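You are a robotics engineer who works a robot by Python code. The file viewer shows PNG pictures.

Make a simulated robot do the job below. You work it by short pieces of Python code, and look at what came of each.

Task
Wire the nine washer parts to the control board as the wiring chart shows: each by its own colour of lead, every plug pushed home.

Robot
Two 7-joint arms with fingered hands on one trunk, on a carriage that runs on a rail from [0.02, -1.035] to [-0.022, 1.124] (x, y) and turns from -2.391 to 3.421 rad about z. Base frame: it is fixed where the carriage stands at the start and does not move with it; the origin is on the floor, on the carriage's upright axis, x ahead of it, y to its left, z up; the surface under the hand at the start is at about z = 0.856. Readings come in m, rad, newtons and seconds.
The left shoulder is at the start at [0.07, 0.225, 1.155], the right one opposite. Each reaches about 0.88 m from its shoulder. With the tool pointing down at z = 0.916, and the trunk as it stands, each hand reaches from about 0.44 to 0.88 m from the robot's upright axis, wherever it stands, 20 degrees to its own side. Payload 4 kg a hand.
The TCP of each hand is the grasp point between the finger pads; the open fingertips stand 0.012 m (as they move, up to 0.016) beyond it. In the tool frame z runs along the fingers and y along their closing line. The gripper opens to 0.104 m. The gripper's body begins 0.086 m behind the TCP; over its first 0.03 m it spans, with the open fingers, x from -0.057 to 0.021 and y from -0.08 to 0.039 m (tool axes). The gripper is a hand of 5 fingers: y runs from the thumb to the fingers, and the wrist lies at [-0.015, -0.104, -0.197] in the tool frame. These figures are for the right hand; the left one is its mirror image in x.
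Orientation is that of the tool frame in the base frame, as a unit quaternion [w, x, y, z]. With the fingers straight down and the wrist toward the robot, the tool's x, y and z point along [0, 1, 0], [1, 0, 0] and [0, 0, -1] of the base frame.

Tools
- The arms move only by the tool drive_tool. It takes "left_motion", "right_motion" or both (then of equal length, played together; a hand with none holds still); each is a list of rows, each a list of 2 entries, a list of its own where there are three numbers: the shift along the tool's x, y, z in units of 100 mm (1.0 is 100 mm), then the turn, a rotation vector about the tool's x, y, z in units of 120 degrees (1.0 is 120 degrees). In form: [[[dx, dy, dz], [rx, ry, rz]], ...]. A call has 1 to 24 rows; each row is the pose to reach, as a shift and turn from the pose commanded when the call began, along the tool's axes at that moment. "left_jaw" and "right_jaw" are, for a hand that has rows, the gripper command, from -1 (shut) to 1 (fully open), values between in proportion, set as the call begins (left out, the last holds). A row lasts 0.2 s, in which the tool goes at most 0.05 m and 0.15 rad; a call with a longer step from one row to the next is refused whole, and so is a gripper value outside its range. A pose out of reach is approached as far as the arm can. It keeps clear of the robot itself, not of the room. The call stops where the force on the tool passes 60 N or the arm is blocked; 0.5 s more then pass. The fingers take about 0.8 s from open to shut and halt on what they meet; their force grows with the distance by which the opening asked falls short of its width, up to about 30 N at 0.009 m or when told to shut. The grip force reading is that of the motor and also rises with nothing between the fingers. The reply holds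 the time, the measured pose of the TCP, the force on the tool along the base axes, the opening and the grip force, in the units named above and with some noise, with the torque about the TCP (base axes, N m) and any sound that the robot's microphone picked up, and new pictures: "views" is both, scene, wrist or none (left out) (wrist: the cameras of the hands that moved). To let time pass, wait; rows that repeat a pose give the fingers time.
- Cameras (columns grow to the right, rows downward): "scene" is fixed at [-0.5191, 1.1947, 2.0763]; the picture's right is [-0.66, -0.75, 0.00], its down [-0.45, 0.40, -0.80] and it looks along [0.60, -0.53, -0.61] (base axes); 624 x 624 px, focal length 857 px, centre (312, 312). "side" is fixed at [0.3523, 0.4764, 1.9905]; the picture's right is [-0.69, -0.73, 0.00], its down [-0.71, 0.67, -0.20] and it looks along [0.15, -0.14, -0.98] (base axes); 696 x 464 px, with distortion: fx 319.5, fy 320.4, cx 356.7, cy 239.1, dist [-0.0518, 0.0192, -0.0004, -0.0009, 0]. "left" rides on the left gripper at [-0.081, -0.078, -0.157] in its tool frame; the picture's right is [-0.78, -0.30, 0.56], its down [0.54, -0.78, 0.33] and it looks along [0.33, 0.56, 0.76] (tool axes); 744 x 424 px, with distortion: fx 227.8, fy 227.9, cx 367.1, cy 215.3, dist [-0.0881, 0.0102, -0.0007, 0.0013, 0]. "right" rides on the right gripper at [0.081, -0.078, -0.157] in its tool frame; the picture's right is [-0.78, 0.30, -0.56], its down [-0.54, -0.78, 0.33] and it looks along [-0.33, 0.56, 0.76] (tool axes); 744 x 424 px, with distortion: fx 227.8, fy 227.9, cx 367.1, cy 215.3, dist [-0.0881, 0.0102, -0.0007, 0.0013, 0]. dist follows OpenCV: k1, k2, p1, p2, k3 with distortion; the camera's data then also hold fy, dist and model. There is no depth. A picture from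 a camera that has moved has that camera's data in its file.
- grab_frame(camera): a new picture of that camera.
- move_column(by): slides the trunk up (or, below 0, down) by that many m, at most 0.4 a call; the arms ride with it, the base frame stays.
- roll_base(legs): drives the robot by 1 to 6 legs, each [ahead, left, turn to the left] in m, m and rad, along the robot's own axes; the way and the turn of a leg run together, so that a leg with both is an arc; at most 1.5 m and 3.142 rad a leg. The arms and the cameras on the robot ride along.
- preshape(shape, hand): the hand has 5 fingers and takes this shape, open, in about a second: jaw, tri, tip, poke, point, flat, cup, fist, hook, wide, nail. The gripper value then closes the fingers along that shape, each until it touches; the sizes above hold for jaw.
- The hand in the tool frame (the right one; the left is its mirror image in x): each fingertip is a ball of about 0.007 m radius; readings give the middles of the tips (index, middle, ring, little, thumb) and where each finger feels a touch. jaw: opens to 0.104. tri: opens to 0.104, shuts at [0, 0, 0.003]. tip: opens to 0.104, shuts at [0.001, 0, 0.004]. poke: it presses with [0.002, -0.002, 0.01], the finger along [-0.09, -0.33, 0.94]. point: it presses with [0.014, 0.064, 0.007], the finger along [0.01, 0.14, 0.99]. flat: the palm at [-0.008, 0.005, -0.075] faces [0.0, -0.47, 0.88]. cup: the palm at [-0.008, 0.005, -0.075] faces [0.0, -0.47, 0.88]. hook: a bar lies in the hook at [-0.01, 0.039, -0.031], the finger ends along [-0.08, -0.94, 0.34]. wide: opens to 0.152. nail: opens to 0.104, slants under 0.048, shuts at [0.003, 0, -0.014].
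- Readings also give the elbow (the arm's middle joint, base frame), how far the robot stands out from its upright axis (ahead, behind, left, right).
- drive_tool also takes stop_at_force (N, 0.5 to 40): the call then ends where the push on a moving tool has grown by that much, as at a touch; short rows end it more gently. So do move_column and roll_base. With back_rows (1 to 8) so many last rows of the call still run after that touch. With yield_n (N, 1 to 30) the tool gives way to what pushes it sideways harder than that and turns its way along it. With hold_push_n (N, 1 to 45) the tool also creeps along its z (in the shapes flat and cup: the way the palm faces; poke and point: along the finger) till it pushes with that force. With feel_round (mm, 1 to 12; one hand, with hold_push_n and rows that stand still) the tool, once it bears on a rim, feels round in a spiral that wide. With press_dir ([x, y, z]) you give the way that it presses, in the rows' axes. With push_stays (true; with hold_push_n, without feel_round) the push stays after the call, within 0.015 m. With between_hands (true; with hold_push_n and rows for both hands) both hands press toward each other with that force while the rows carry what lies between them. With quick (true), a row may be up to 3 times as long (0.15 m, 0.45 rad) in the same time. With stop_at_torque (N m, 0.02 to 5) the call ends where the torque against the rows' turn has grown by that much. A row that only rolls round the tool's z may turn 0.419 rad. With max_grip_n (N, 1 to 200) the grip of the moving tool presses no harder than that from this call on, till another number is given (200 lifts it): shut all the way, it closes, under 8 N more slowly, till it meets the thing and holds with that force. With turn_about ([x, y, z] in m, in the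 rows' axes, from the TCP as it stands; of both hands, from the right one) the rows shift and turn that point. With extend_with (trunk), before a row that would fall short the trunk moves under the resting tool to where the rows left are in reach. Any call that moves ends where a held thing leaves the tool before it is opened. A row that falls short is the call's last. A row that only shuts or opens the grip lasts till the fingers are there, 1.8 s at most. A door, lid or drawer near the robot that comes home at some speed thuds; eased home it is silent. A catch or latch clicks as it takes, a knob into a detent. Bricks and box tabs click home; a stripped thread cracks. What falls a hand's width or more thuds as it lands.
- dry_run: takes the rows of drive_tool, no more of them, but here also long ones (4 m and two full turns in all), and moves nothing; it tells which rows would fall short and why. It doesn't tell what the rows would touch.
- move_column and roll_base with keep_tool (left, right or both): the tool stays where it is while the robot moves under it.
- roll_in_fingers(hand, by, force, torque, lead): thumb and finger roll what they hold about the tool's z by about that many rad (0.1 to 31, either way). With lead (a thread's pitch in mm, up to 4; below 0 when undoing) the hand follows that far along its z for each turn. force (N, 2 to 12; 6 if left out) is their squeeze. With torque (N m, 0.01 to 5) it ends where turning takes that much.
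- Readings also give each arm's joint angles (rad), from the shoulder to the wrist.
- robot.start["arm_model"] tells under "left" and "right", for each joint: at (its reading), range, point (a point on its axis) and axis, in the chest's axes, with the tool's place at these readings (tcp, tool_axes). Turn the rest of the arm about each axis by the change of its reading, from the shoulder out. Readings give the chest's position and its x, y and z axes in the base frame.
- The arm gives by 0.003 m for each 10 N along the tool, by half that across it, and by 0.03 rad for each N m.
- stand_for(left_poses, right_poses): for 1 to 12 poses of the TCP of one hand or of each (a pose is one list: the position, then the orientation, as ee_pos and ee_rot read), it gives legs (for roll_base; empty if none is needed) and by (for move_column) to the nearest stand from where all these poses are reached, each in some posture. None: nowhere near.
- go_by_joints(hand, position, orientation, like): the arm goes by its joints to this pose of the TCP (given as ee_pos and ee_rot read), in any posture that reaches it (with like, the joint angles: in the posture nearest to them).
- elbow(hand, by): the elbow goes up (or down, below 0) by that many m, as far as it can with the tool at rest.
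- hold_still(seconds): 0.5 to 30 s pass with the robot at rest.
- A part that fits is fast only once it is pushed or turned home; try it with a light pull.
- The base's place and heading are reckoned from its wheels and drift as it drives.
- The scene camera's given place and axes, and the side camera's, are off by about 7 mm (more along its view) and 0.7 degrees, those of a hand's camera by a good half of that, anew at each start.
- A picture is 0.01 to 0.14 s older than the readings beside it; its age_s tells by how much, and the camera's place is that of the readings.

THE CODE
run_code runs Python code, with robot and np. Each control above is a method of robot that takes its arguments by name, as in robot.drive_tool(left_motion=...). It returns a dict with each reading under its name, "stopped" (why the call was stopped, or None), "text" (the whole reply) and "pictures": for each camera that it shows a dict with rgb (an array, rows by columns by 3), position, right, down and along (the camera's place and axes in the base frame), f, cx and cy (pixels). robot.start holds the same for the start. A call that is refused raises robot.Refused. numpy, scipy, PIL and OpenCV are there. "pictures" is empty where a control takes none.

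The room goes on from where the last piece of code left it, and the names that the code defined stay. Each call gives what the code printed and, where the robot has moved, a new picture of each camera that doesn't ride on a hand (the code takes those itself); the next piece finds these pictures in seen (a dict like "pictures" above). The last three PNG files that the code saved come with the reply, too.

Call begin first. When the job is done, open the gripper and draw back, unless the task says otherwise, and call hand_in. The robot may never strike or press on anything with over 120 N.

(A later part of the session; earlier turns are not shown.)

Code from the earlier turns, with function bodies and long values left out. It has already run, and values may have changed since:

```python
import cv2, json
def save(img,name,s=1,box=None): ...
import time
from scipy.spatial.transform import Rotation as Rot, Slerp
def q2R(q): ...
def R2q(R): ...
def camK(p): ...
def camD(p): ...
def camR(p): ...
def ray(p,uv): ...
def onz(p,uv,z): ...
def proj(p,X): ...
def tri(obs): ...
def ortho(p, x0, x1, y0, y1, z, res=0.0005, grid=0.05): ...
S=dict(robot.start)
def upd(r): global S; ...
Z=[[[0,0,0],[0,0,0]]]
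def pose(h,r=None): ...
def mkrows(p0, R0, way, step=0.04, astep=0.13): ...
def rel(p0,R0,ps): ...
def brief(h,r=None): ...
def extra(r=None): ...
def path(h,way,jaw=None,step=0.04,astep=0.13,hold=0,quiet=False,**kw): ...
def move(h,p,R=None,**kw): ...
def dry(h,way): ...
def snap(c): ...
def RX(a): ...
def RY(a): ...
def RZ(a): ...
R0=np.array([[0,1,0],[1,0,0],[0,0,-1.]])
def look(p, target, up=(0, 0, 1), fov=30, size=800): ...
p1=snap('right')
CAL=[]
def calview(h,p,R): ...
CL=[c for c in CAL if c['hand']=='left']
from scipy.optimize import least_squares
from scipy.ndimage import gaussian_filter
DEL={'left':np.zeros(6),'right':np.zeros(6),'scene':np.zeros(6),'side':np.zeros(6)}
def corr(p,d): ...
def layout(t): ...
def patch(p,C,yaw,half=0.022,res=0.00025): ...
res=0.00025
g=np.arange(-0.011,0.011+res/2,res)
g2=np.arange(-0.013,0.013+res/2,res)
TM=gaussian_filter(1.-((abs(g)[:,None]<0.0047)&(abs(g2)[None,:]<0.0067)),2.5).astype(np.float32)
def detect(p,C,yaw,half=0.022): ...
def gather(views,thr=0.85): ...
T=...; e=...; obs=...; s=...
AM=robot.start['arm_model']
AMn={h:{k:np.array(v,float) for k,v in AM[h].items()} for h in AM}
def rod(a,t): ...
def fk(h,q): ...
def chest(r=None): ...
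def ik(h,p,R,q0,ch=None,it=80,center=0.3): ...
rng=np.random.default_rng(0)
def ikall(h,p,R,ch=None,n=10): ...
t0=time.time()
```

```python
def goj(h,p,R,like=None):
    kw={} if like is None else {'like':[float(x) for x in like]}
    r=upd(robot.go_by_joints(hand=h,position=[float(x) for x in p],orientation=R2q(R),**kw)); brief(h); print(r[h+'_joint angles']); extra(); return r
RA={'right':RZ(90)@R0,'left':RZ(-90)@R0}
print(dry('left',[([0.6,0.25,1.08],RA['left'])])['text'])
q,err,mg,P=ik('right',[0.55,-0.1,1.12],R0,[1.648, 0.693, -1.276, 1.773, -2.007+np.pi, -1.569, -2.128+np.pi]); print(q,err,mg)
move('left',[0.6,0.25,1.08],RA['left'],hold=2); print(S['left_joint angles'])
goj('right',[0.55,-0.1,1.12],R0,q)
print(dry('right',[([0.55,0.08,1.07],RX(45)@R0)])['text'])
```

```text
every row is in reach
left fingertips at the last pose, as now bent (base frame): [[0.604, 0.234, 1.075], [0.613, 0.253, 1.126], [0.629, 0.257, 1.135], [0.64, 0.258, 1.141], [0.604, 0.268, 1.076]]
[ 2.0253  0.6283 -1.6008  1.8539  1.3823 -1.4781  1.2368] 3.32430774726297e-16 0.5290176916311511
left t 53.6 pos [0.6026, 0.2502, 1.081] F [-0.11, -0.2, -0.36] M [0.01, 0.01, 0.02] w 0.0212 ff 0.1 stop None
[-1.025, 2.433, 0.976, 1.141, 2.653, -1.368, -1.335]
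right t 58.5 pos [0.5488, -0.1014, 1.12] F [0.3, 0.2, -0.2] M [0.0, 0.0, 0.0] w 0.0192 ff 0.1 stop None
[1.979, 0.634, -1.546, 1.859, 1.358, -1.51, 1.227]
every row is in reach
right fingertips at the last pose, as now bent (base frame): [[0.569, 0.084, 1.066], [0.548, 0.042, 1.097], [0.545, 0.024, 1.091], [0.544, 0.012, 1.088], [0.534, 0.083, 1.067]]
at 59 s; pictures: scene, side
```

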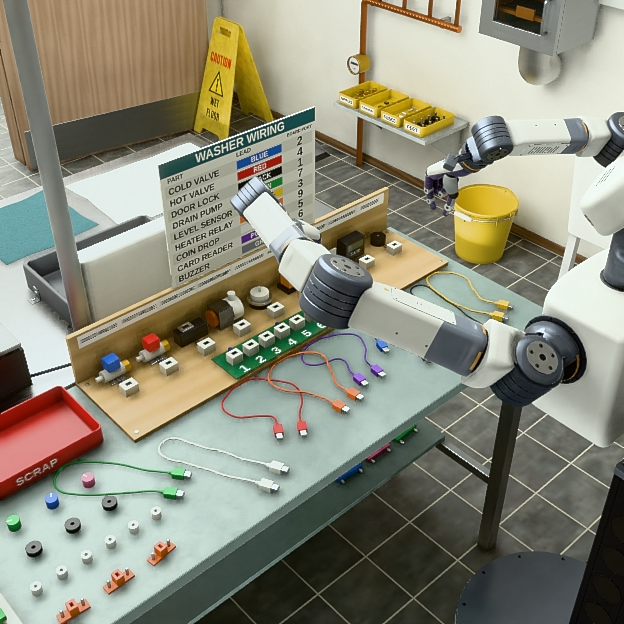

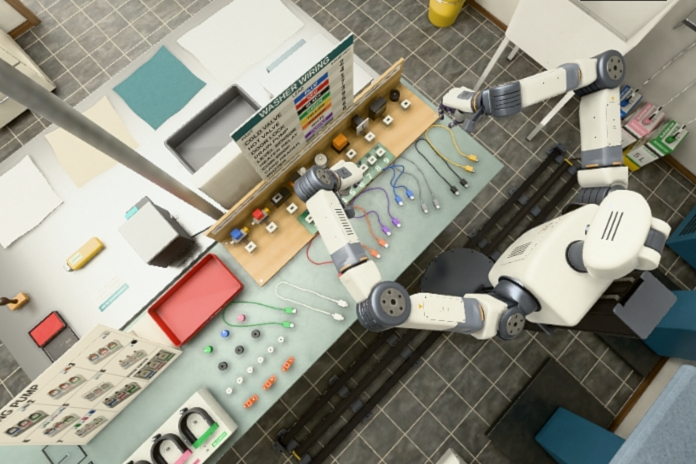

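```python
MT={}
for h in('left','right'):
    ps=[c for c in CAL if c['hand']==h]
    tt=np.mean([c['tR'].T@(corr(c,DEL[h])['position']-c['tp']) for c in ps],0)
    RR=Rot.from_matrix([c['tR'].T@camR(corr(c,DEL[h])) for c in ps]).mean().as_matrix()
    MT[h]=(tt,RR); print(h,tt,RR)
def cam(c):
    p=snap(c); q=corr(p,DEL[c]); q['raw']=p; return q
def aimposes(h,c,t,uv=None,rolls=range(-180,180,15),ch=None,q0=None):
    tt,RR=MT[h]
    uv=uv or ((250,200) if h=='right' else (484,200))
    d=RR@np.array([(uv[0]-367.1)/227.8,(uv[1]-215.3)/227.9,1]); d/=np.linalg.norm(d)
    a=np.array(t,float)-c; a/=np.linalg.norm(a)
    pc,Rc=pose(h)
    dc=Rc@d; ax=np.cross(dc,a); Rb=Rot.from_rotvec(ax/np.linalg.norm(ax)*np.arccos(np.clip(dc@a,-1,1))).as_matrix()@Rc
    out=[]
    for r in rolls:
        R=Rot.from_rotvec(a*np.radians(r)).as_matrix()@Rb; p=np.array(c)-R@tt
        q,err,mg,P=ik(h,p,R,q0 if q0 is not None else S[h+'_joint angles'],ch,it=50)
        if err<0.002: out.append((r,p,R,q,mg,P))
    return out
for o in aimposes('right',np.array([0.6,0.03,1.12]),[0.6,0.25,1.12]): print(o[0],o[1],o[3].round(1),round(o[4],2),o[5][3],o[5][5])
```

```text
left [-0.0851 -0.081  -0.1562] [[-0.7744  0.5376  0.3337]
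 [-0.2946 -0.773   0.5618]
 [ 0.56    0.3368  0.757 ]]
right [ 0.0804 -0.079  -0.1565] [[-0.7732 -0.5348 -0.3408]
 [ 0.2913 -0.7768  0.5583]
 [-0.5633  0.3324  0.7564]]
-180 [0.5543 0.198  1.2031] [ 1.4  0.2 -1.   1.4 -0.8  0.9  0.2] 0.58 [ 0.4023 -0.2697  1.0819] [ 0.5687 -0.0253  1.2058]
-165 [0.5774 0.198  1.2121] [ 1.4  0.2 -1.1  1.2 -0.5  0.9  0.3] 0.57 [ 0.4066 -0.2647  1.1057] [ 0.5919 -0.0253  1.211 ]
-150 [0.602  0.198  1.2148] [ 1.5  0.1 -1.2  1.1 -0.3  0.9  0.4] 0.55 [ 0.4093 -0.2559  1.1265] [ 0.6158 -0.0253  1.21  ]
-135 [0.6265 0.198  1.2111] [ 1.5  0.1 -1.3  1.  -0.2  0.9  0.5] 0.51 [ 0.4108 -0.2422  1.1407] [ 0.6385 -0.0253  1.2028]
-120 [0.6491 0.198  1.2012] [ 1.6  0.1 -1.4  0.8 -0.   1.   0.6] 0.46 [ 0.4113 -0.2247  1.1471] [ 0.6586 -0.0253  1.19  ]
-105 [0.6685 0.198  1.1857] [ 1.6  0.  -1.4  0.7  0.1  1.   0.8] 0.4 [ 0.4107 -0.2052  1.1462] [ 0.6747 -0.0253  1.1724]
-90 [0.6831 0.198  1.1657] [ 1.5 -0.1 -1.5  0.5  0.1  1.   1. ] 0.35 [ 0.4091 -0.1869  1.14  ] [ 0.6857 -0.0253  1.1513]
-75 [0.6921 0.198  1.1426] [ 1.5 -0.1 -1.5  0.5  0.2  1.   1.3] 0.31 [ 0.4073 -0.1746  1.1304] [ 0.6909 -0.0253  1.128 ]
-60 [0.6948 0.198  1.118 ] [ 1.5 -0.1 -1.5  0.5  0.2  0.9  1.5] 0.31 [ 0.4065 -0.1745  1.1191] [ 0.6899 -0.0253  1.1042]
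-45 [0.6911 0.198  1.0935] [ 1.2 -0.2 -0.4  0.5  1.9 -1.  -1.1] 0.17 [ 0.3857 -0.1404  1.0469] [ 0.6829 -0.0253  1.0814]
-30 [0.6812 0.198  1.0709] [ 1.1 -0.2 -0.5  0.7  1.9 -0.9 -0.8] 0.21 [ 0.3788 -0.1524  1.0194] [ 0.6701 -0.0253  1.0613]
-15 [0.6657 0.198  1.0515] [ 1.1 -0.1 -0.5  0.8  1.9 -0.9 -0.5] 0.27 [ 0.3704 -0.1686  0.9936] [ 0.6525 -0.0253  1.0452]
0 [0.6457 0.198  1.0369] [ 1.  -0.1 -0.6  0.9  1.8 -0.8 -0.1] 0.33 [ 0.3621 -0.1881  0.9729] [ 0.6313 -0.0253  1.0342]
15 [0.6226 0.198  1.0279] [ 0.9 -0.  -0.7  1.1  1.8 -0.7  0.3] 0.4 [ 0.3554 -0.2099  0.9591] [ 0.6081 -0.0253  1.029 ]
30 [0.598  0.198  1.0252] [ 0.9  0.1 -0.8  1.2  1.7 -0.7  0.7] 0.47 [ 0.3517 -0.2321  0.9531] [ 0.5842 -0.0253  1.0301]
45 [0.5735 0.198  1.0289] [ 0.9  0.1 -0.9  1.3  1.7 -0.7  1.1] 0.53 [ 0.3512 -0.2526  0.9543] [ 0.5615 -0.0253  1.0372]
60 [0.5509 0.198  1.0388] [ 1.   0.2 -1.   1.5  1.6 -0.7  1.4] 0.58 [ 0.3538 -0.2697  0.9614] [ 0.5414 -0.0253  1.0501]
75 [0.5315 0.198  1.0543] [ 1.   0.2 -1.   1.5  1.7 -0.7  1.8] 0.62 [ 0.359  -0.2827  0.9736] [ 0.5253 -0.0253  1.0676]
90 [0.5169 0.198  1.0743] [ 1.1  0.3 -1.1  1.6  1.7 -0.7  2.1] 0.66 [ 0.3675 -0.2939  0.9934] [ 0.5142 -0.0253  1.0888]
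105 [0.5079 0.198  1.0974] [ 1.2  0.3 -1.1  1.6  1.9 -0.7  2.3] 0.69 [ 0.3787 -0.3045  1.0239] [ 0.5091 -0.0253  1.1121]
120 [0.5052 0.198  1.122 ] [ 1.3  0.3 -1.2  1.6  2.1 -0.6  2.5] 0.51 [ 0.3882 -0.3113  1.0577] [ 0.5101 -0.0253  1.1359]
135 [0.5089 0.198  1.1465] [ 1.4  0.3 -1.3  1.6  2.3 -0.7  2.6] 0.36 [ 0.3941 -0.3114  1.0831] [ 0.5173 -0.0253  1.1586]
150 [0.5188 0.198  1.1691] [ 1.4  0.3 -1.3  1.5  2.4 -0.7  2.8] 0.2 [ 0.3982 -0.3069  1.1008] [ 0.5301 -0.0253  1.1787]
165 [0.5343 0.198  1.1885] [ 1.5  0.3 -1.3  1.5  2.6 -0.7  3. ] 0.04 [ 0.4016 -0.2989  1.114 ] [ 0.5477 -0.0253  1.1948]
at 59 s; pictures: none, as the robot has not moved
```

```python
o=aimposes('right',np.array([0.6,-0.01,1.12]),[0.6,0.25,1.12],rolls=[45])[0]
print(dry('right',[(o[1],o[2])])['text'])
move('right',o[1],o[2],hold=2)
def planeview(p,C,ex,ey,hw,hh,res=0.00025,grid=0.01):
    # picture right = ex, up = ey
    a=np.arange(-hw,hw,res); b=np.arange(hh,-hh,-res); A,B=np.meshgrid(a,b)
    P=np.array(C)+A.reshape(-1,1)*np.array(ex)+B.reshape(-1,1)*np.array(ey)
    uv=proj(p,P).reshape(A.shape+(2,)).astype(np.float32)
    im=cv2.remap(np.ascontiguousarray(p['rgb']),uv[...,0],uv[...,1],cv2.INTER_CUBIC)
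    if grid:
        for x in np.arange(-int(hw/grid),int(hw/grid)+1)*grid:
            for y in np.arange(-int(hh/grid),int(hh/grid)+1)*grid:
                z=abs(x)+abs(y)<1e-9
                cv2.drawMarker(im,(int(round((x+hw)/res)),int(round((hh-y)/res))),(0,255,255) if z else (255,0,255),0,13 if z else 5,1)
    return im
c=cam('right'); pl,Rl=pose('left')
a=planeview(c,pl+[0,0,0.08],[1,0,0],[0,0,1],0.11,0.11)
move('left',[0.6,0.25,1.08],RZ(-20)@R0,hold=2)
c2=cam('right'); pl,Rl=pose('left')
b=planeview(c2,pl+[0,0,0.08],Rl[:,1],[0,0,1],0.11,0.11)
save(np.hstack([a,b]),'a.png')
```

```text
every row is in reach
right fingertips at the last pose, as now bent (base frame): [[0.588, 0.169, 1.022], [0.589, 0.114, 1.018], [0.584, 0.103, 1.003], [0.582, 0.096, 0.992], [0.559, 0.154, 1.034]]
right t 61.8 pos [0.5737, 0.1575, 1.0284] F [0.29, -0.33, -0.05] M [0.0, -0.02, 0.01] w 0.0192 ff 0.1 stop None
left t 64.5 pos [0.6014, 0.2505, 1.0791] F [0.17, -0.19, -0.18] M [0.01, -0.03, 0.02] w 0.0212 ff 0.0 stop None
at 64 s; pictures: scene, side, a.png
```

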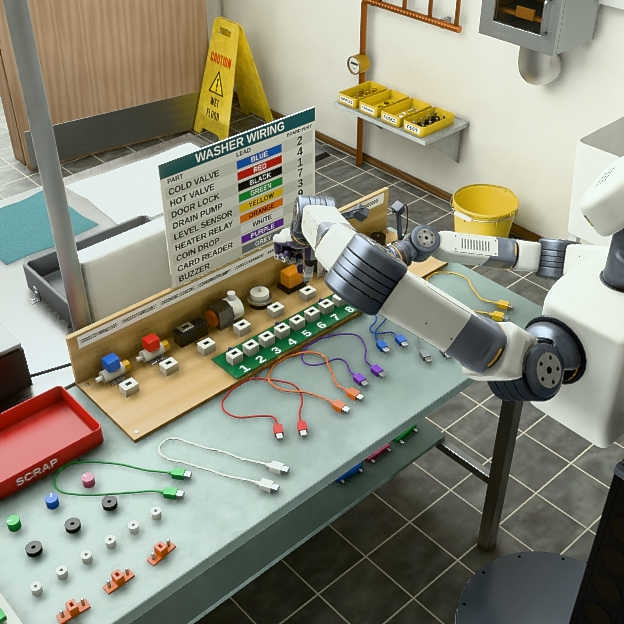

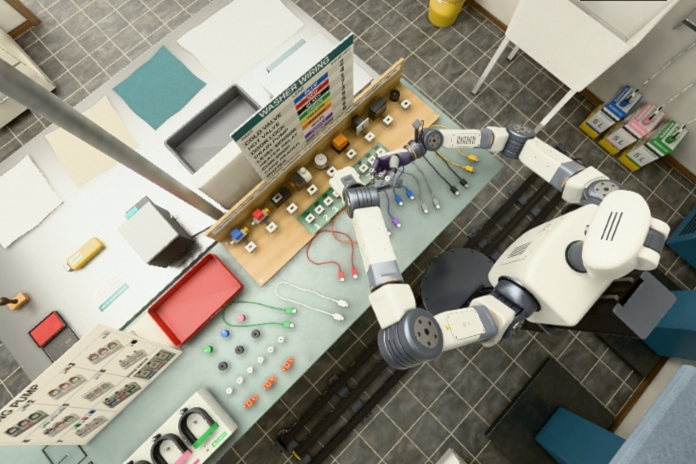

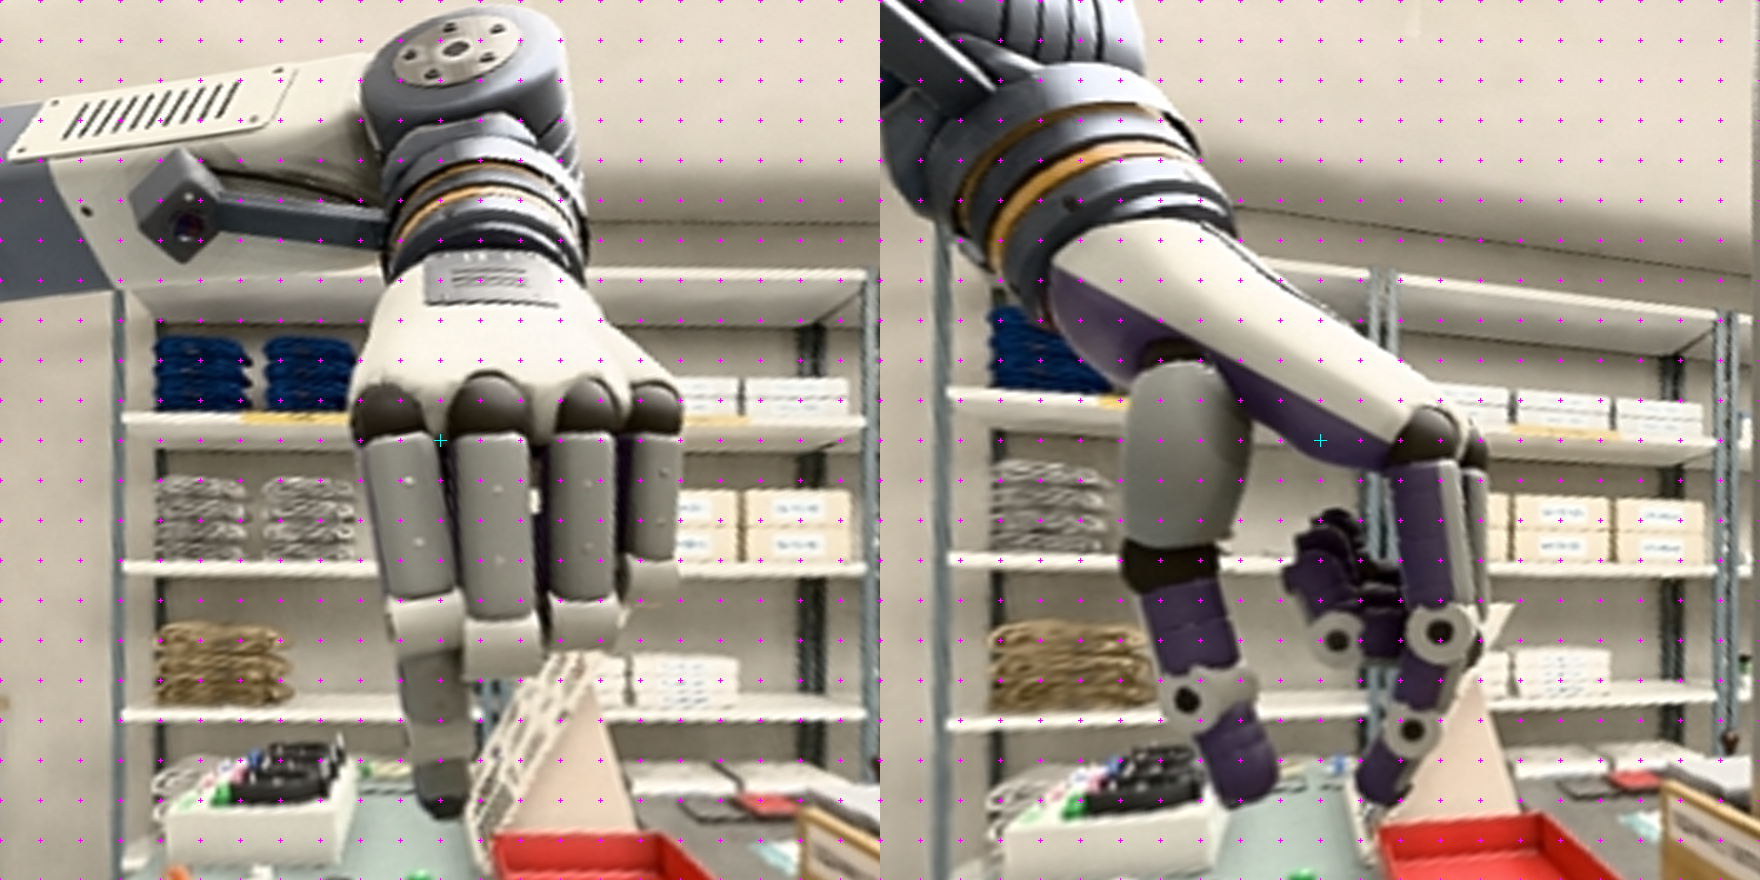

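```python
from scipy.ndimage import map_coordinates
from scipy.optimize import minimize
# plug frame: origin at body centre, axis 0 = toward the tip, axis 1 = width, axis 2 = thickness
DIM=dict(L=0.025,W=0.019,H=0.012,l=0.014,w=0.012,h=0.008)
def boxes(D): return [(np.zeros(3),np.array([D['L'],D['W'],D['H']])/2),(np.array([(D['L']+D['l'])/2,0,0]),np.array([D['l'],D['w'],D['h']])/2)]
def hitbox(o,P,c,hs):
    d=P-o; d=np.where(abs(d)<1e-9,1e-9,d); t1=(c-hs-o)/d; t2=(c+hs-o)/d
    tn=np.minimum(t1,t2).max(1); tf=np.maximum(t1,t2).min(1)
    return (tn<tf)&(tn<1)&(tf>0)
def edges(p,C,R,D,n=9,sil=False):
    o=R.T@(np.array(p['position'])-C); pts=[];dirs=[];ws=[]
    B=boxes(D)
    for bi,(c,hs) in enumerate(B):
        for ax in range(3):
            a,b=[i for i in range(3) if i!=ax]
            for sa in(-1,1):
                for sb in(-1,1):
                    va=sa*(o[a]-c[a])>hs[a]; vb=sb*(o[b]-c[b])>hs[b]
                    if not(va or vb): continue
                    P=np.tile(c,(n,1)); P[:,ax]+=np.linspace(-0.8,0.8,n)*hs[ax]; P[:,a]+=sa*hs[a]; P[:,b]+=sb*hs[b]
                    oc,oh=B[1-bi]; m=~hitbox(o,P,oc,oh-0.0002)
                    e=np.zeros(3); e[ax]=1
                    pts.append(P[m]); dirs.append(np.tile(e,(m.sum(),1))); ws.append(np.full(m.sum(),hs[ax]*(0.4 if(va and vb) else 1)))
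    return np.vstack(pts)@R.T+C,np.vstack(dirs)@R.T,np.concatenate(ws)
def grads(p,sig):
    k='g%.2f'%sig
    if k not in p:
        lab=cv2.cvtColor(p['rgb'].astype(np.float32)/255,cv2.COLOR_RGB2Lab)
        p[k]=[(gaussian_filter(lab[...,i],sig,order=(0,1)),gaussian_filter(lab[...,i],sig,order=(1,0))) for i in range(3)]
    return p[k]
def escore(p,C,R,D,sig=0.8,occ=None):
    P,E,W=edges(p,C,R,D)
    if occ is not None:
        m=occ(p,P); P,E,W=P[m],E[m],W[m]
    u=proj(p,P); t=proj(p,P+E*0.001)-u; ln=np.linalg.norm(t,axis=1)+1e-9; t/=ln[:,None]
    s=0
    for gx,gy in grads(p,sig):
        a=map_coordinates(gx,[u[:,1],u[:,0]],order=1); b=map_coordinates(gy,[u[:,1],u[:,0]],order=1)
        s=s+(a*t[:,1]-b*t[:,0])**2
    W=W*ln
    return (np.sqrt(np.sqrt(s)*sig+0.3)*W).sum()/(W.sum()+1e-9)
def wire(v,C,R,D=None,col=(0,255,0)):
    P,E,W=edges(v,C,R,D or DIM,n=14)
    im=v['rgb'].copy()
    for u in proj(v,P): cv2.circle(im,(int(round(u[0])),int(round(u[1]))),1,col,-1)
    return im
def plugview(p,C,R,D=None,span=0.07,size=400,up=(1,0,0)):
    d=np.linalg.norm(np.array(p['position'])-C)
    v=look(p,C+R[:,0]*0.005,up,np.degrees(2*np.arctan(span/2/d)),size); return wire(v,C,R,D)
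ZT=0.856
def flat(x,y,yaw,z=None): return np.array([x,y,z if z is not None else ZT+DIM['H']/2]),RZ(180+yaw)
V=[corr(c,DEL[c['hand']]) for c in [p1,CAL[3-1],CAL[4],CAL[10],CAL[13]]]
C,R=flat(0.460,0.167,-3)
save(np.hstack([plugview(v,C,R,size=360) for v in V]),'a.png')
```

```text
at 64 s; pictures: a.png
```

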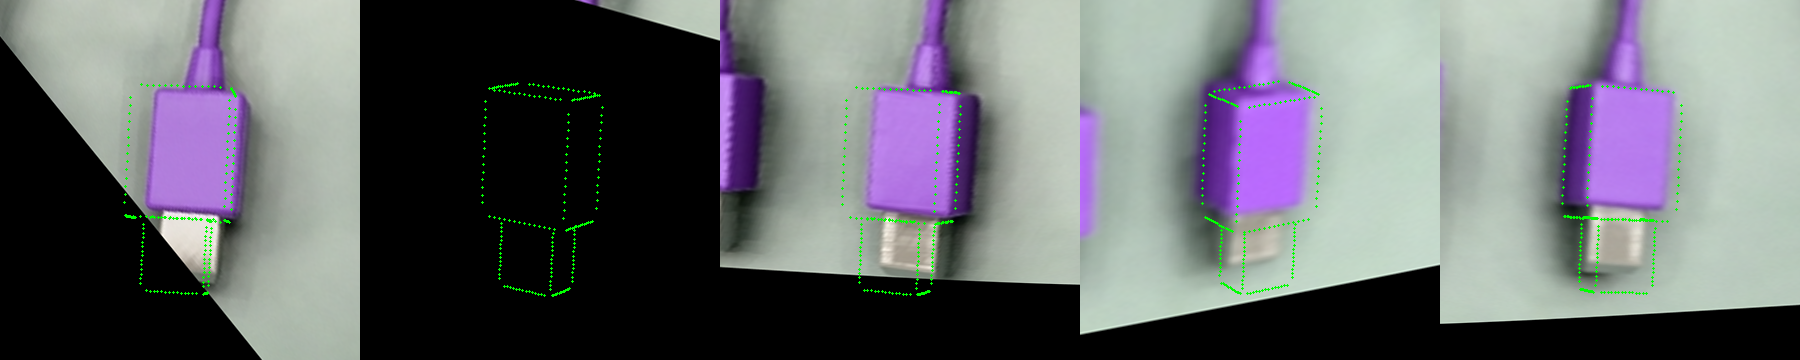

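```python
def fitflat(p,x,y,yaw,D=None,sigs=(1.6,0.8),full=False,occ=None):
    D=D or DIM; v=np.array([x*1000,y*1000,yaw/3.])
    for sig in sigs:
        f=lambda v:-escore(p,np.array([v[0]/1000,v[1]/1000,ZT+D['H']/2]),RZ(180+v[2]*3),D,sig,occ)
        s=minimize(f,v,method='Nelder-Mead',options=dict(initial_simplex=np.vstack([v,v+np.eye(3)*sig]),xatol=0.03,fatol=1e-4)); v=s.x
    return v[0]/1000,v[1]/1000,v[2]*3,-s.fun
DIM=dict(L=0.023,W=0.017,H=0.012,l=0.012,w=0.0115,h=0.008)
items=[[V[0],0.461,0.164,-3],[V[2],0.461,0.164,-3],[V[3],0.461,0.168,-3],[V[4],0.461,0.168,-3],[V[2],0.464,0.212,-2],[V[4],0.464,0.215,-2],[V[0],0.512,0.099,-12],[V[0],0.499,0.053,-12]]
keys=list(DIM)
for it in range(3):
    for I in items: I[1:]=fitflat(*I)[:3]
    def f(v):
        D=dict(zip(keys,v/1000)); return -sum(escore(I[0],np.array([I[1],I[2],ZT+D['H']/2]),RZ(180+I[3]),D) for I in items)
    v=np.array([DIM[k] for k in keys])*1000
    s=minimize(f,v,method='Nelder-Mead',options=dict(initial_simplex=np.vstack([v,v+np.eye(6)*0.8]),xatol=0.03,fatol=1e-4)); DIM=dict(zip(keys,s.x/1000)); print(s.x,s.fun)
print([np.round(I[1:],4) for I in items])
ims=[plugview(I[0],*flat(*I[1:]),size=440,span=0.06) for I in items]
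save(np.vstack([np.hstack(ims[:4]),np.hstack(ims[4:])]),'a.png')
```

```text
[23.0823 17.1507 11.9541 10.6569 10.8721  7.3147] -25.07711009254793
[23.1263 17.1948 12.1577 10.7999 10.7325  5.9156] -25.488511988533208
[23.1224 17.1002 12.5586 10.77   10.7912  4.0005] -25.752137621948336
[array([ 0.46  ,  0.1637, -5.6043]), array([ 0.4606,  0.1625, -5.3176]), array([ 0.4627,  0.1692, -2.6235]), array([ 0.4614,  0.168 , -4.7985]), array([ 0.4648,  0.2098, -5.1226]), array([ 0.4657,  0.2146, -4.2673]), array([  0.5124,   0.0973, -14.8965]), array([  0.4991,   0.0522, -13.6985])]
at 64 s; pictures: a.png
```

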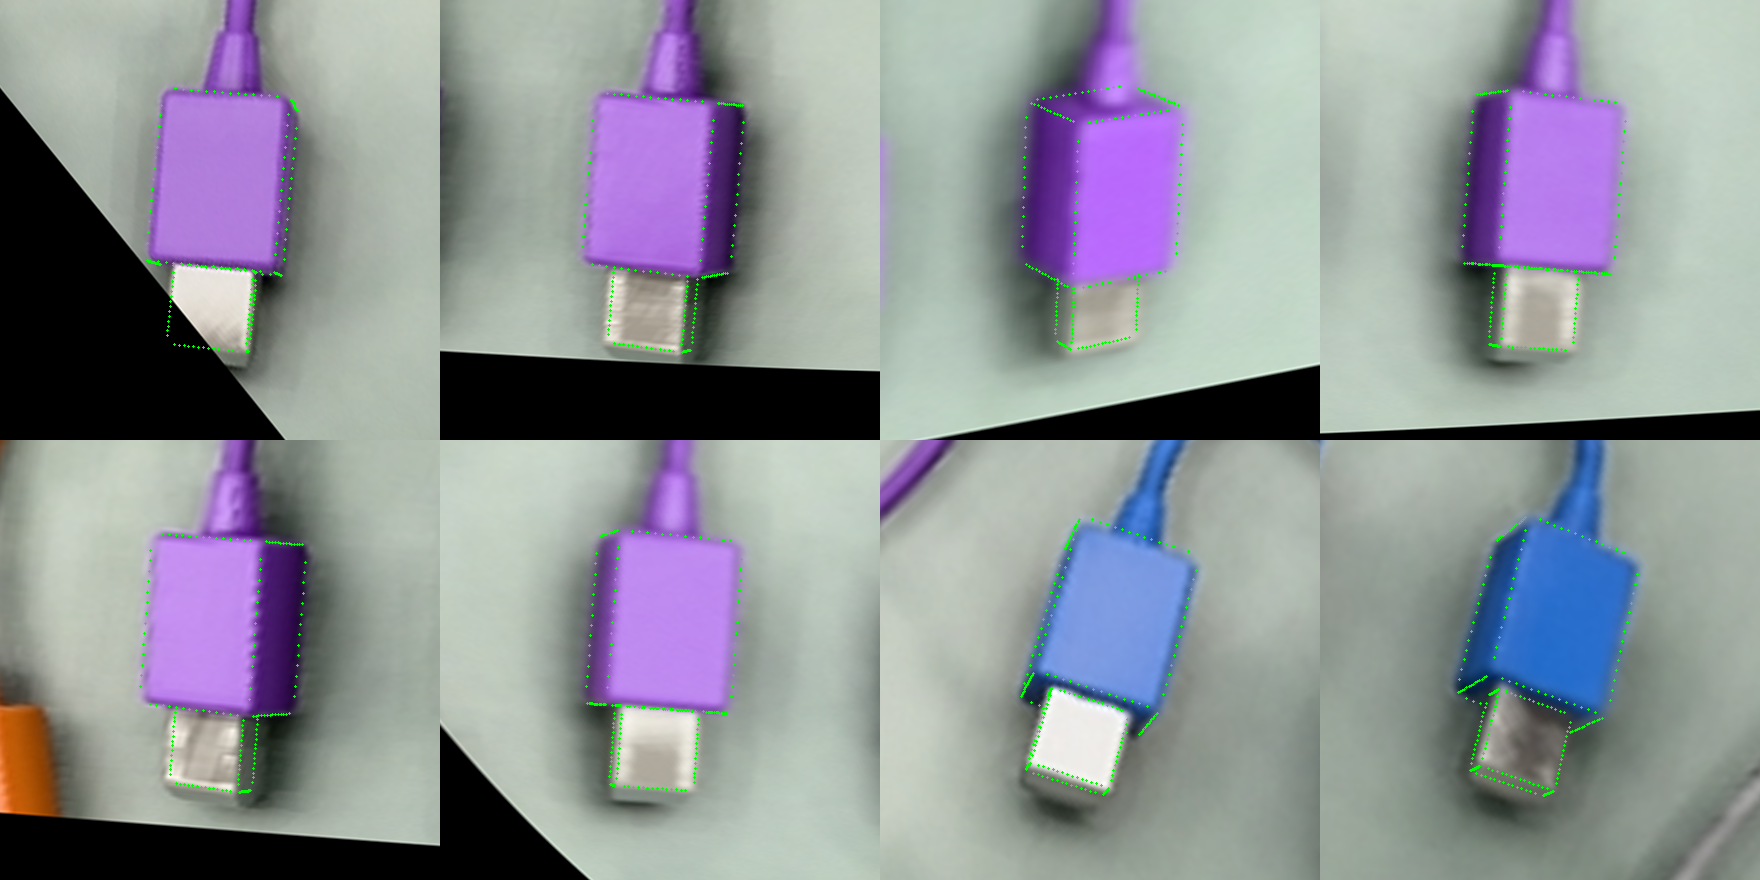

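```python
for grp in([0,1,2,3],[4,5]):
    print(tri([(items[i][0],proj(items[i][0],flat(*items[i][1:])[0])[0]) for i in grp]))
move('left',[0.58,0.4,1.12],R0,hold=1)
print(dry('right',[([0.52,0.0,1.05],RA['right']),([0.42,0.12,0.95],RY(38)@RA['right'])])['text'])
move('right',[0.52,0.0,1.05],RA['right']); print(S['right_joint angles'])
move('right',[0.40,0.12,0.93],RY(38)@RA['right'],hold=2); print(S['right_joint angles'],S['right_elbow'])
c=cam('right'); save(c['rgb'],'a.png',2)
```

```text
(array([0.4607, 0.1649, 0.8561]), [0.8205598787170972, 0.4046759805388601, 0.8492443212593368, 1.517386780025219])
(array([0.4654, 0.2131, 0.8566]), [0.8914990589497218, 1.0158102690402941])
left t 66.1 pos [0.5789, 0.4017, 1.1208] F [-0.5, 0.1, 0.0] M [0.0, 0.02, -0.01] w 0.0212 ff 0.2 stop None
every row is in reach
right fingertips at the last pose, as now bent (base frame): [[0.419, 0.138, 0.946], [0.457, 0.117, 0.982], [0.476, 0.113, 0.978], [0.488, 0.112, 0.976], [0.419, 0.103, 0.947]]
right t 69.9 pos [0.5213, -0.0008, 1.0502] F [-0.5, 0.2, -0.4] M [-0.03, -0.02, -0.01] w 0.0192 ff 0.0 stop None
[1.436, 0.438, -1.075, 1.585, 1.73, -1.424, -0.433]
right t 71.8 pos [0.399, 0.1213, 0.931] F [-0.25, 0.39, -0.75] M [-0.01, -0.02, 0.02] w 0.0192 ff 0.1 stop None
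[1.169, 0.162, -1.216, 1.421, 1.923, -1.363, -0.208] [0.3843, -0.2617, 1.019]
at 72 s; pictures: scene, side, a.png
```

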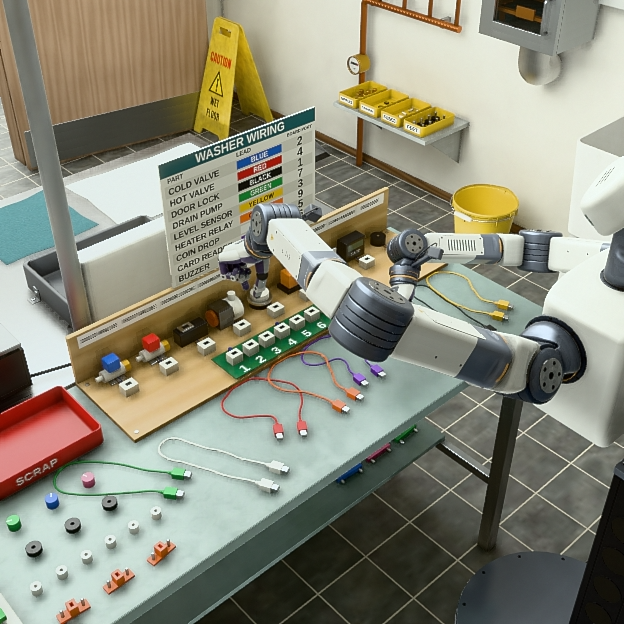

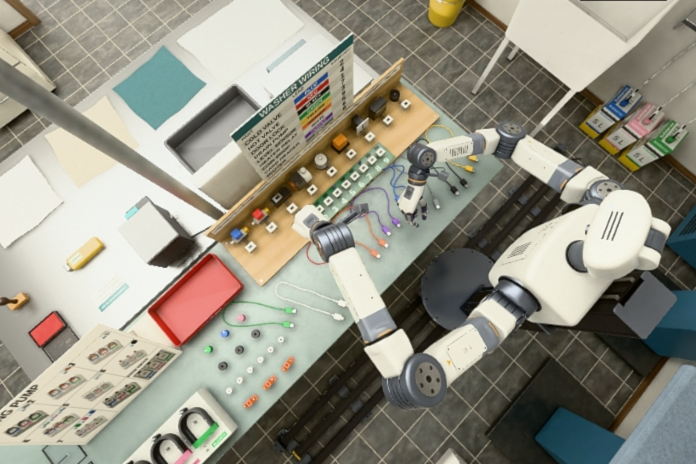

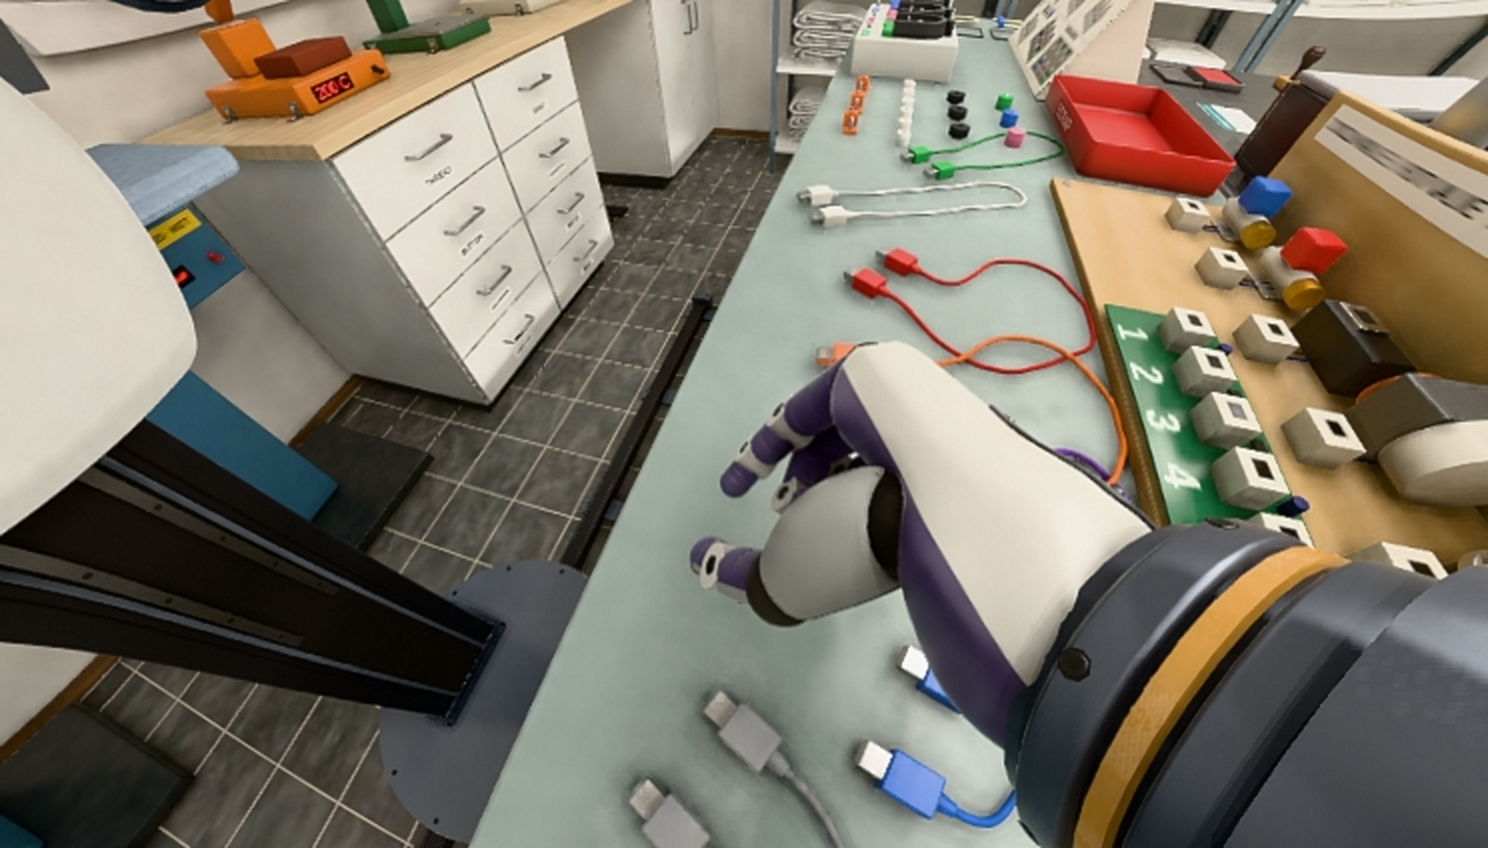

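```python
ZT=0.850
move('right',[0.365,0.10,0.875],RY(38)@RA['right'],hold=2,jaw=-0.45)
move('right',[0.365,0.10,0.85],step=0.002,stop_at_force=2.0)
print(S['text'])
upd(robot.hold_still(seconds=0.5)); brief('right')
p,R=pose('right'); print(np.array(S['right_fingertips'])@R.T+p)
move('right',[0.365,0.10,0.92],hold=1)
```

```text
right t 72.7 pos [0.3631, 0.1004, 0.87] F [-0.32, -0.19, -0.54] M [0.02, 0.01, 0.02] w 0.0261 ff 0.0 stop None
right t 74.8 pos [0.3676, 0.0999, 0.8622] F [0.1, 1.0, 0.8] M [0.01, 0.03, -0.02] w 0.0277 ff 0.1 stop stopped in row 8 (right hand): the force on the tool changed by as much as was asked; the commanded pose now lies on the row's line, as far along as the tool got
   > right_touch: [-, -, -, -, [-0.0055, -0.0238, 0.012]]
   > stopped in row 8 (right hand): the force on the tool changed by as much as was asked; the commanded pose now lies on the row's line, as far along as the tool got
time_s: 74.8
left_ee_pos: [0.579, 0.4015, 1.1205]
left_ee_rot: [0.0, 0.706, 0.708, -0.002]
left_wrist_force: [-0.4, 0.7, 0.3]
left_moment: [-0.03, 0.01, 0.01]
left_gripper_width: 0.0212
left_finger_force: 0.0
left_shape: tip
left_fingertips: [[-0.0004, 0.0157, 0.0038], [0.0091, -0.003, -0.0469], [0.025, -0.007, -0.0551], [0.0356, -0.0079, -0.0609], [0.0001, -0.0184, 0.0033]]
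left_joint angles: [-0.384, 2.204, 0.417, 1.635, 1.923, -0.885, 0.387]
left_elbow: [0.1614, 0.4942, 1.329]
right_ee_pos: [0.3676, 0.0999, 0.8622]
right_ee_rot: [-0.324, -0.002, 0.946, -0.002]
right_wrist_force: [0.1, 1.0, 0.8]
right_moment: [0.01, 0.03, -0.02]
right_gripper_width: 0.0277
right_finger_force: 0.1
right_shape: tip
right_fingertips: [[-0.0001, 0.0213, 0.0048], [-0.0079, -0.0037, -0.0466], [-0.0245, -0.0071, -0.0556], [-0.0362, -0.0082, -0.0616], [0.0009, -0.0223, 0.0024]]
right_touch: [-, -, -, -, [-0.0055, -0.0238, 0.012]]
right_joint angles: [1.031, 0.251, -1.262, 1.538, 1.841, -1.288, -0.246]
right_elbow: [0.3587, -0.29, 0.9785]
right joints allow a turn about the tool's z of: [2.967, -1.396]
trunk travel left (down, up): [-0.641, 0.299]
robot x, y, heading: [-0.0004, -0.0001, 0.001]
stands out: [0.623, 0.228, 1.347, 1.258]
chest position: [-0.0017, 0.0019, 1.1457]
chest axes: [[1.0, 0.0, 0.0001], [0.0, 1.0, 0.0], [-0.0001, 0.0, 1.0]]
stopped in row 8 (right hand): the force on the tool changed by as much as was asked; the commanded pose now lies on the row's line, as far along as the tool got
right t 75.3 pos [0.3675, 0.0998, 0.8624] F [-0.18, -0.06, 0.72] M [-0.03, 0.01, -0.02] w 0.0275 ff 0.0 stop None
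[[0.3645 0.1211 0.8585]
 [0.4023 0.0964 0.8944]
 [0.421  0.093  0.8913]
 [0.4339 0.092  0.8889]
 [0.3656 0.0773 0.8603]]
right t 76.1 pos [0.3661, 0.0997, 0.9194] F [-0.6, 0.2, -0.2] M [0.01, -0.01, 0.0] w 0.0281 ff 0.1 stop None
at 76 s; pictures: scene, side
```

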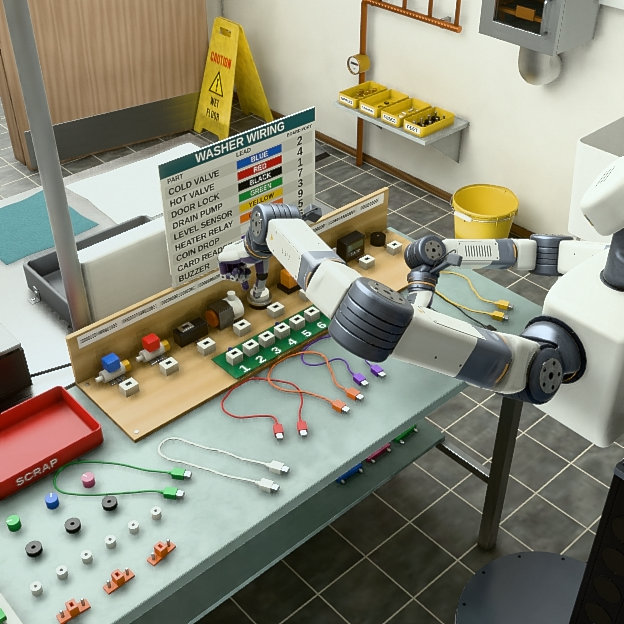

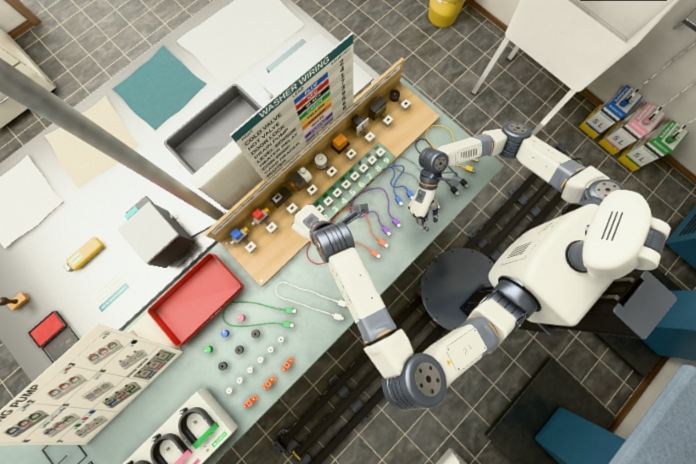

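```python
CMD={}
def goj(h,p,R,like=None):
    kw={} if like is None else {'like':[float(x) for x in like]}
    r=upd(robot.go_by_joints(hand=h,position=[float(x) for x in p],orientation=R2q(R),**kw)); CMD[h]=(np.array(p,float),R); brief(h); print(r[h+'_joint angles']); extra(); return r
def err(h):
    p,R=pose(h); return np.round((p-CMD[h][0])*1000,1),np.round(np.degrees(Rot.from_matrix(R@CMD[h][1].T).as_rotvec()),2)
def path(h,way,jaw=None,step=0.04,astep=0.13,hold=0,quiet=False,ease=False,**kw):
    p0,R0=CMD.get(h) or pose(h)
    ps=mkrows(p0,R0,way,step,astep)
    if ease:
        (pa,Ra),(pb,Rb)=([(p0,R0)]+ps)[-2:]; rv=Rot.from_matrix(Ra.T@Rb).as_rotvec()
        ps=ps[:-1]+[(pa+(pb-pa)*f,Ra@Rot.from_rotvec(rv*f).as_matrix()) for f in(0.55,0.85,0.96,1)]
    ps+= [ps[-1]]*hold
    while ps:
        n=min(len(ps),24); ch,ps=ps[:n],ps[n:]
        a={h+'_motion':rel(p0,R0,ch)}
        if jaw is not None: a[h+'_jaw']=jaw
        r=upd(robot.drive_tool(**a,**kw))
        CMD[h]=p0,R0=ch[-1]
        if r['stopped'] or 'hold_push_n' in kw or 'yield_n' in kw: CMD[h]=pose(h); break
        if np.linalg.norm(p0-pose(h)[0])>0.012: print('SHORT',pose(h)[0],p0); CMD[h]=pose(h); break
    if not quiet: brief(h); extra()
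    return r
def move(h,p,R=None,**kw):
    if R is None: R=(CMD.get(h) or pose(h))[1]
    return path(h,[(p,R)],**kw)
Rp=RY(38)@RA['right']
goj('right',[0.40,0.1,0.96],Rp,S['right_joint angles']); print(err('right'))
for d,kw in [([0,0,0.05],{}),([0,0,0],dict(hold=3)),([0,0,0],dict(hold=3)),([0,0,-0.05],dict(ease=True)),([0,0,0],dict(hold=3)),([0.05,0,0],dict(ease=True)),([0,0.05,0],dict(ease=True)),([-0.05,-0.05,0],dict(step=0.01)),([0.002,0,0],{}),([0.002,0,0],{}),([-0.002,0,0],{}),([0,0.002,0],{}),([0,-0.002,0],{}),([0,0,0.002],{}),([0,0,-0.002],{})]:
    move('right',CMD['right'][0]+d,quiet=True,**kw); print(d,kw,err('right'),S['chest position'],S['time_s'])
```

```text
right t 77.0 pos [0.4004, 0.1008, 0.96] F [0.3, -0.7, -0.3] M [0.0, 0.01, 0.05] w 0.0281 ff 0.0 stop None
[1.187, 0.208, -1.152, 1.478, 1.939, -1.417, -0.159]
(array([0.4, 0.8, 0. ]), array([0.  , 0.07, 0.  ]))
[0, 0, 0.05] {} (array([-1.7,  0.1, -0.9]), array([0.  , 0.07, 0.  ])) [-0.0014, 0.0019, 1.1454] 77.8
[0, 0, 0] {'hold': 3} (array([-1.6,  0.2, -1. ]), array([0.  , 0.07, 0.  ])) [-0.0016, 0.0019, 1.1454] 78.8
[0, 0, 0] {'hold': 3} (array([-1.7,  0.1, -1. ]), array([0.  , 0.07, 0.  ])) [-0.0016, 0.0019, 1.1454] 79.7
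[0, 0, -0.05] {'ease': True} (array([ 0. , -0.4,  0.7]), array([0.  , 0.07, 0.  ])) [-0.0015, 0.0019, 1.1454] 80.9
[0, 0, 0] {'hold': 3} (array([ 0.1, -0.5,  0.6]), array([0.  , 0.07, 0.  ])) [-0.0016, 0.0019, 1.1454] 81.8
[0.05, 0, 0] {'ease': True} (array([ 1.3,  1.7, -0.1]), array([0.  , 0.07, 0.  ])) [0.0002, 0.0005, 1.1484] 83.0
[0, 0.05, 0] {'ease': True} (array([-0.3, -1. ,  0.4]), array([0.  , 0.07, 0.  ])) [0.0, 0.0002, 1.1484] 84.4
[-0.05, -0.05, 0] {'step': 0.01} (array([-0.3, -0.3,  0.1]), array([ 0.14, -0.08, -0.29])) [-0.0001, 0.0001, 1.1483] 86.4
[0.002, 0, 0] {} (array([ 0.2,  0.4, -0.1]), array([ 0.11,  0.07, -0.04])) [0.0, 0.0002, 1.1483] 86.9
[0.002, 0, 0] {} (array([ 0.2, -0.4,  1.2]), array([ 0.11, -0.08, -0.04])) [0.0, 0.0002, 1.1483] 87.4
[-0.002, 0, 0] {} (array([-1.3, -0. ,  0.2]), array([0.  , 0.07, 0.  ])) [0.0, 0.0003, 1.1483] 88.1
[0, 0.002, 0] {} (array([-0.7, -1.3,  0.6]), array([0.  , 0.07, 0.  ])) [0.0, 0.0004, 1.1483] 88.6
[0, -0.002, 0] {} (array([ 0.6,  0.1, -0.1]), array([ 0.  , -0.19,  0.  ])) [0.0, 0.0003, 1.1483] 89.2
[0, 0, 0.002] {} (array([ 0.2, -1. ,  0.2]), array([ 0.  , -0.19,  0.  ])) [0.0, 0.0003, 1.1483] 89.7
[0, 0, -0.002] {} (array([-0.9,  0.3,  0.3]), array([-0.11,  0.07,  0.04])) [0.0, 0.0003, 1.1483] 90.4
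at 90 s; pictures: scene, side
```

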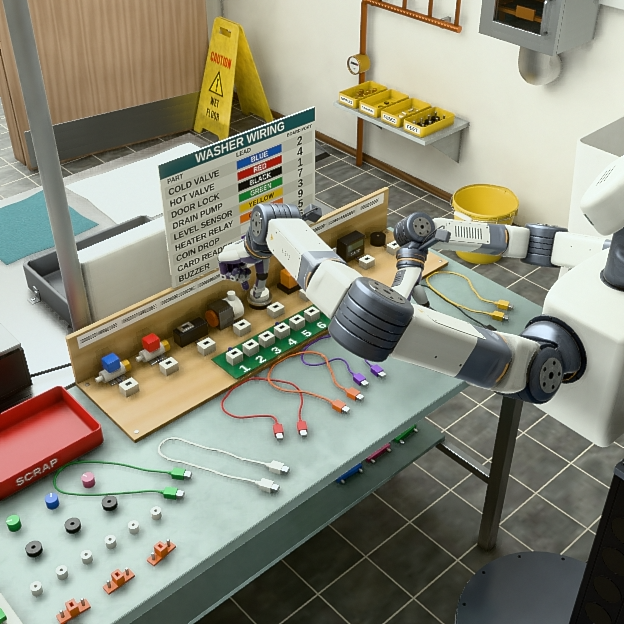

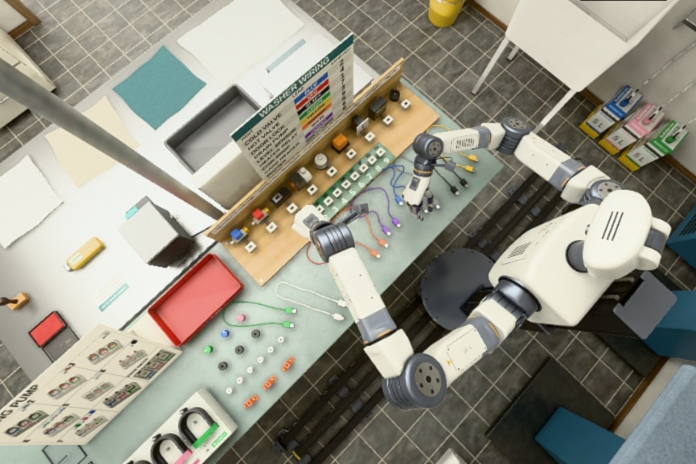

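```python
DIM=dict(L=0.0238,W=0.0176,H=0.0124,l=0.0125,w=0.0115,h=0.0075)
qr=np.array(S['right_joint angles'])
for sg in([1,1,-1,1,-1,1,-1],[1,1,-1,1,1,1,1],[1,1,-1,1,-1,-1,-1],[1,1,1,1,-1,1,-1]):
    a=fk('left',qr*sg); b=fk('right',qr); print(sg,a[0],b[0])
def base(r=None): return np.array((r or S)['robot x, y, heading'])
def roll_to(y):
    b0=base(); dy=y-b0[1]
    r=upd(robot.roll_base(legs=[[float(-0.0195*dy),float(dy),0.0]])); b1=base()
    Rz=RZ(np.degrees(b1[2]-b0[2]))
    for h in CMD:
        p,R=CMD[h]; CMD[h]=(Rz@(p-[b0[0],b0[1],0])+[b1[0],b1[1],0],Rz@R)
    print('base',b1,r['stopped'],[ (h,err(h)) for h in CMD]); extra()
    return b1-b0
move('right',[0.47,-0.12,1.08],RA['right'])
```

```text
[1, 1, -1, 1, -1, 1, -1] [ 0.2713  0.686  -0.1428] [ 0.4016  0.0995 -0.1862]
[1, 1, -1, 1, 1, 1, 1] [0.4215 0.5119 0.2099] [ 0.4016  0.0995 -0.1862]
[1, 1, -1, 1, -1, -1, -1] [0.5882 0.602  0.1512] [ 0.4016  0.0995 -0.1862]
[1, 1, 1, 1, -1, 1, -1] [0.5385 0.0707 0.1739] [ 0.4016  0.0995 -0.1862]
right t 92.4 pos [0.468, -0.1203, 1.0774] F [-0.4, 0.1, -0.9] M [-0.03, 0.03, 0.0] w 0.028 ff 0.1 stop None
at 92 s; pictures: scene, side
```

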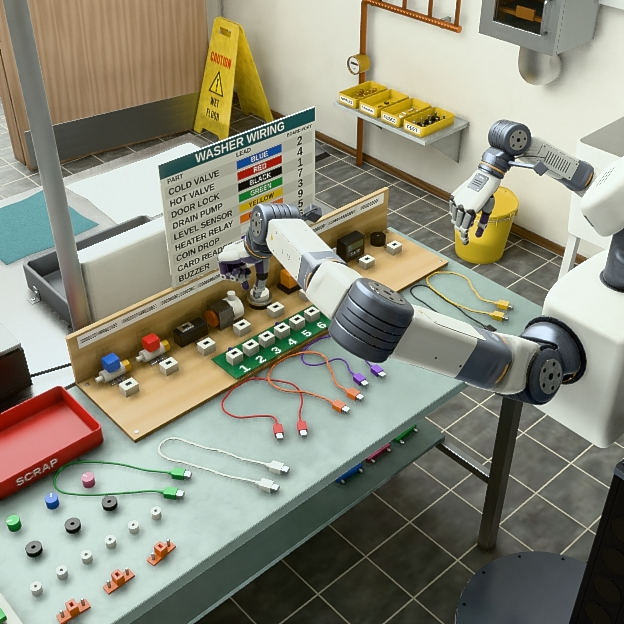

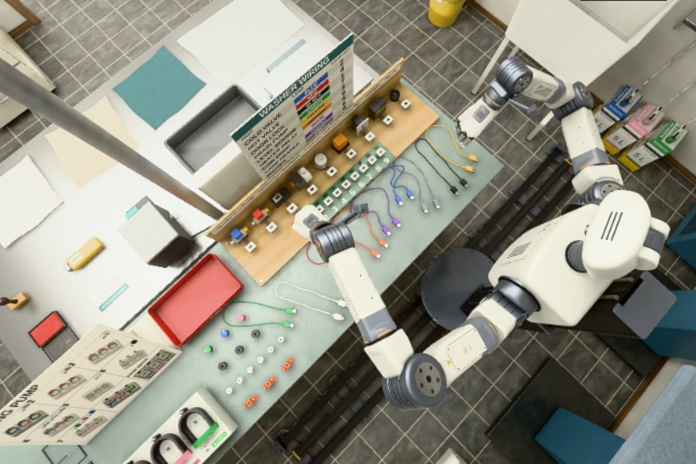

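```python
print(fk('left',qr)[0],fk('right',qr)[0],S['right_joint angles'])
for q,mg,P in ikall('left',[0.47,0.12,1.08],RA['left'],n=30): print(q.round(2),round(mg,2),P[3])
```

```text
[ 0.4017 -0.0997 -0.186 ] [ 0.4016  0.0995 -0.1862] [1.377, 0.764, -0.904, 1.84, 1.885, -1.545, -0.456]
[ 1.51  0.81 -1.08  1.83  1.97 -1.45 -0.5 ] 0.56 [0.3172 0.4605 1.1397]
[ 1.94  0.87 -1.65  1.83 -0.91  1.18  2.48] 0.52 [0.2891 0.4734 1.228 ]
[-0.91  2.32  1.11  1.83  2.46 -1.03 -0.82] 0.24 [0.2701 0.4621 1.2878]
[-0.68  2.44  0.78  1.83 -0.4   0.92  2.09] 0.12 [0.2516 0.4333 1.3456]
at 92 s; pictures: none, as the robot has not moved
```

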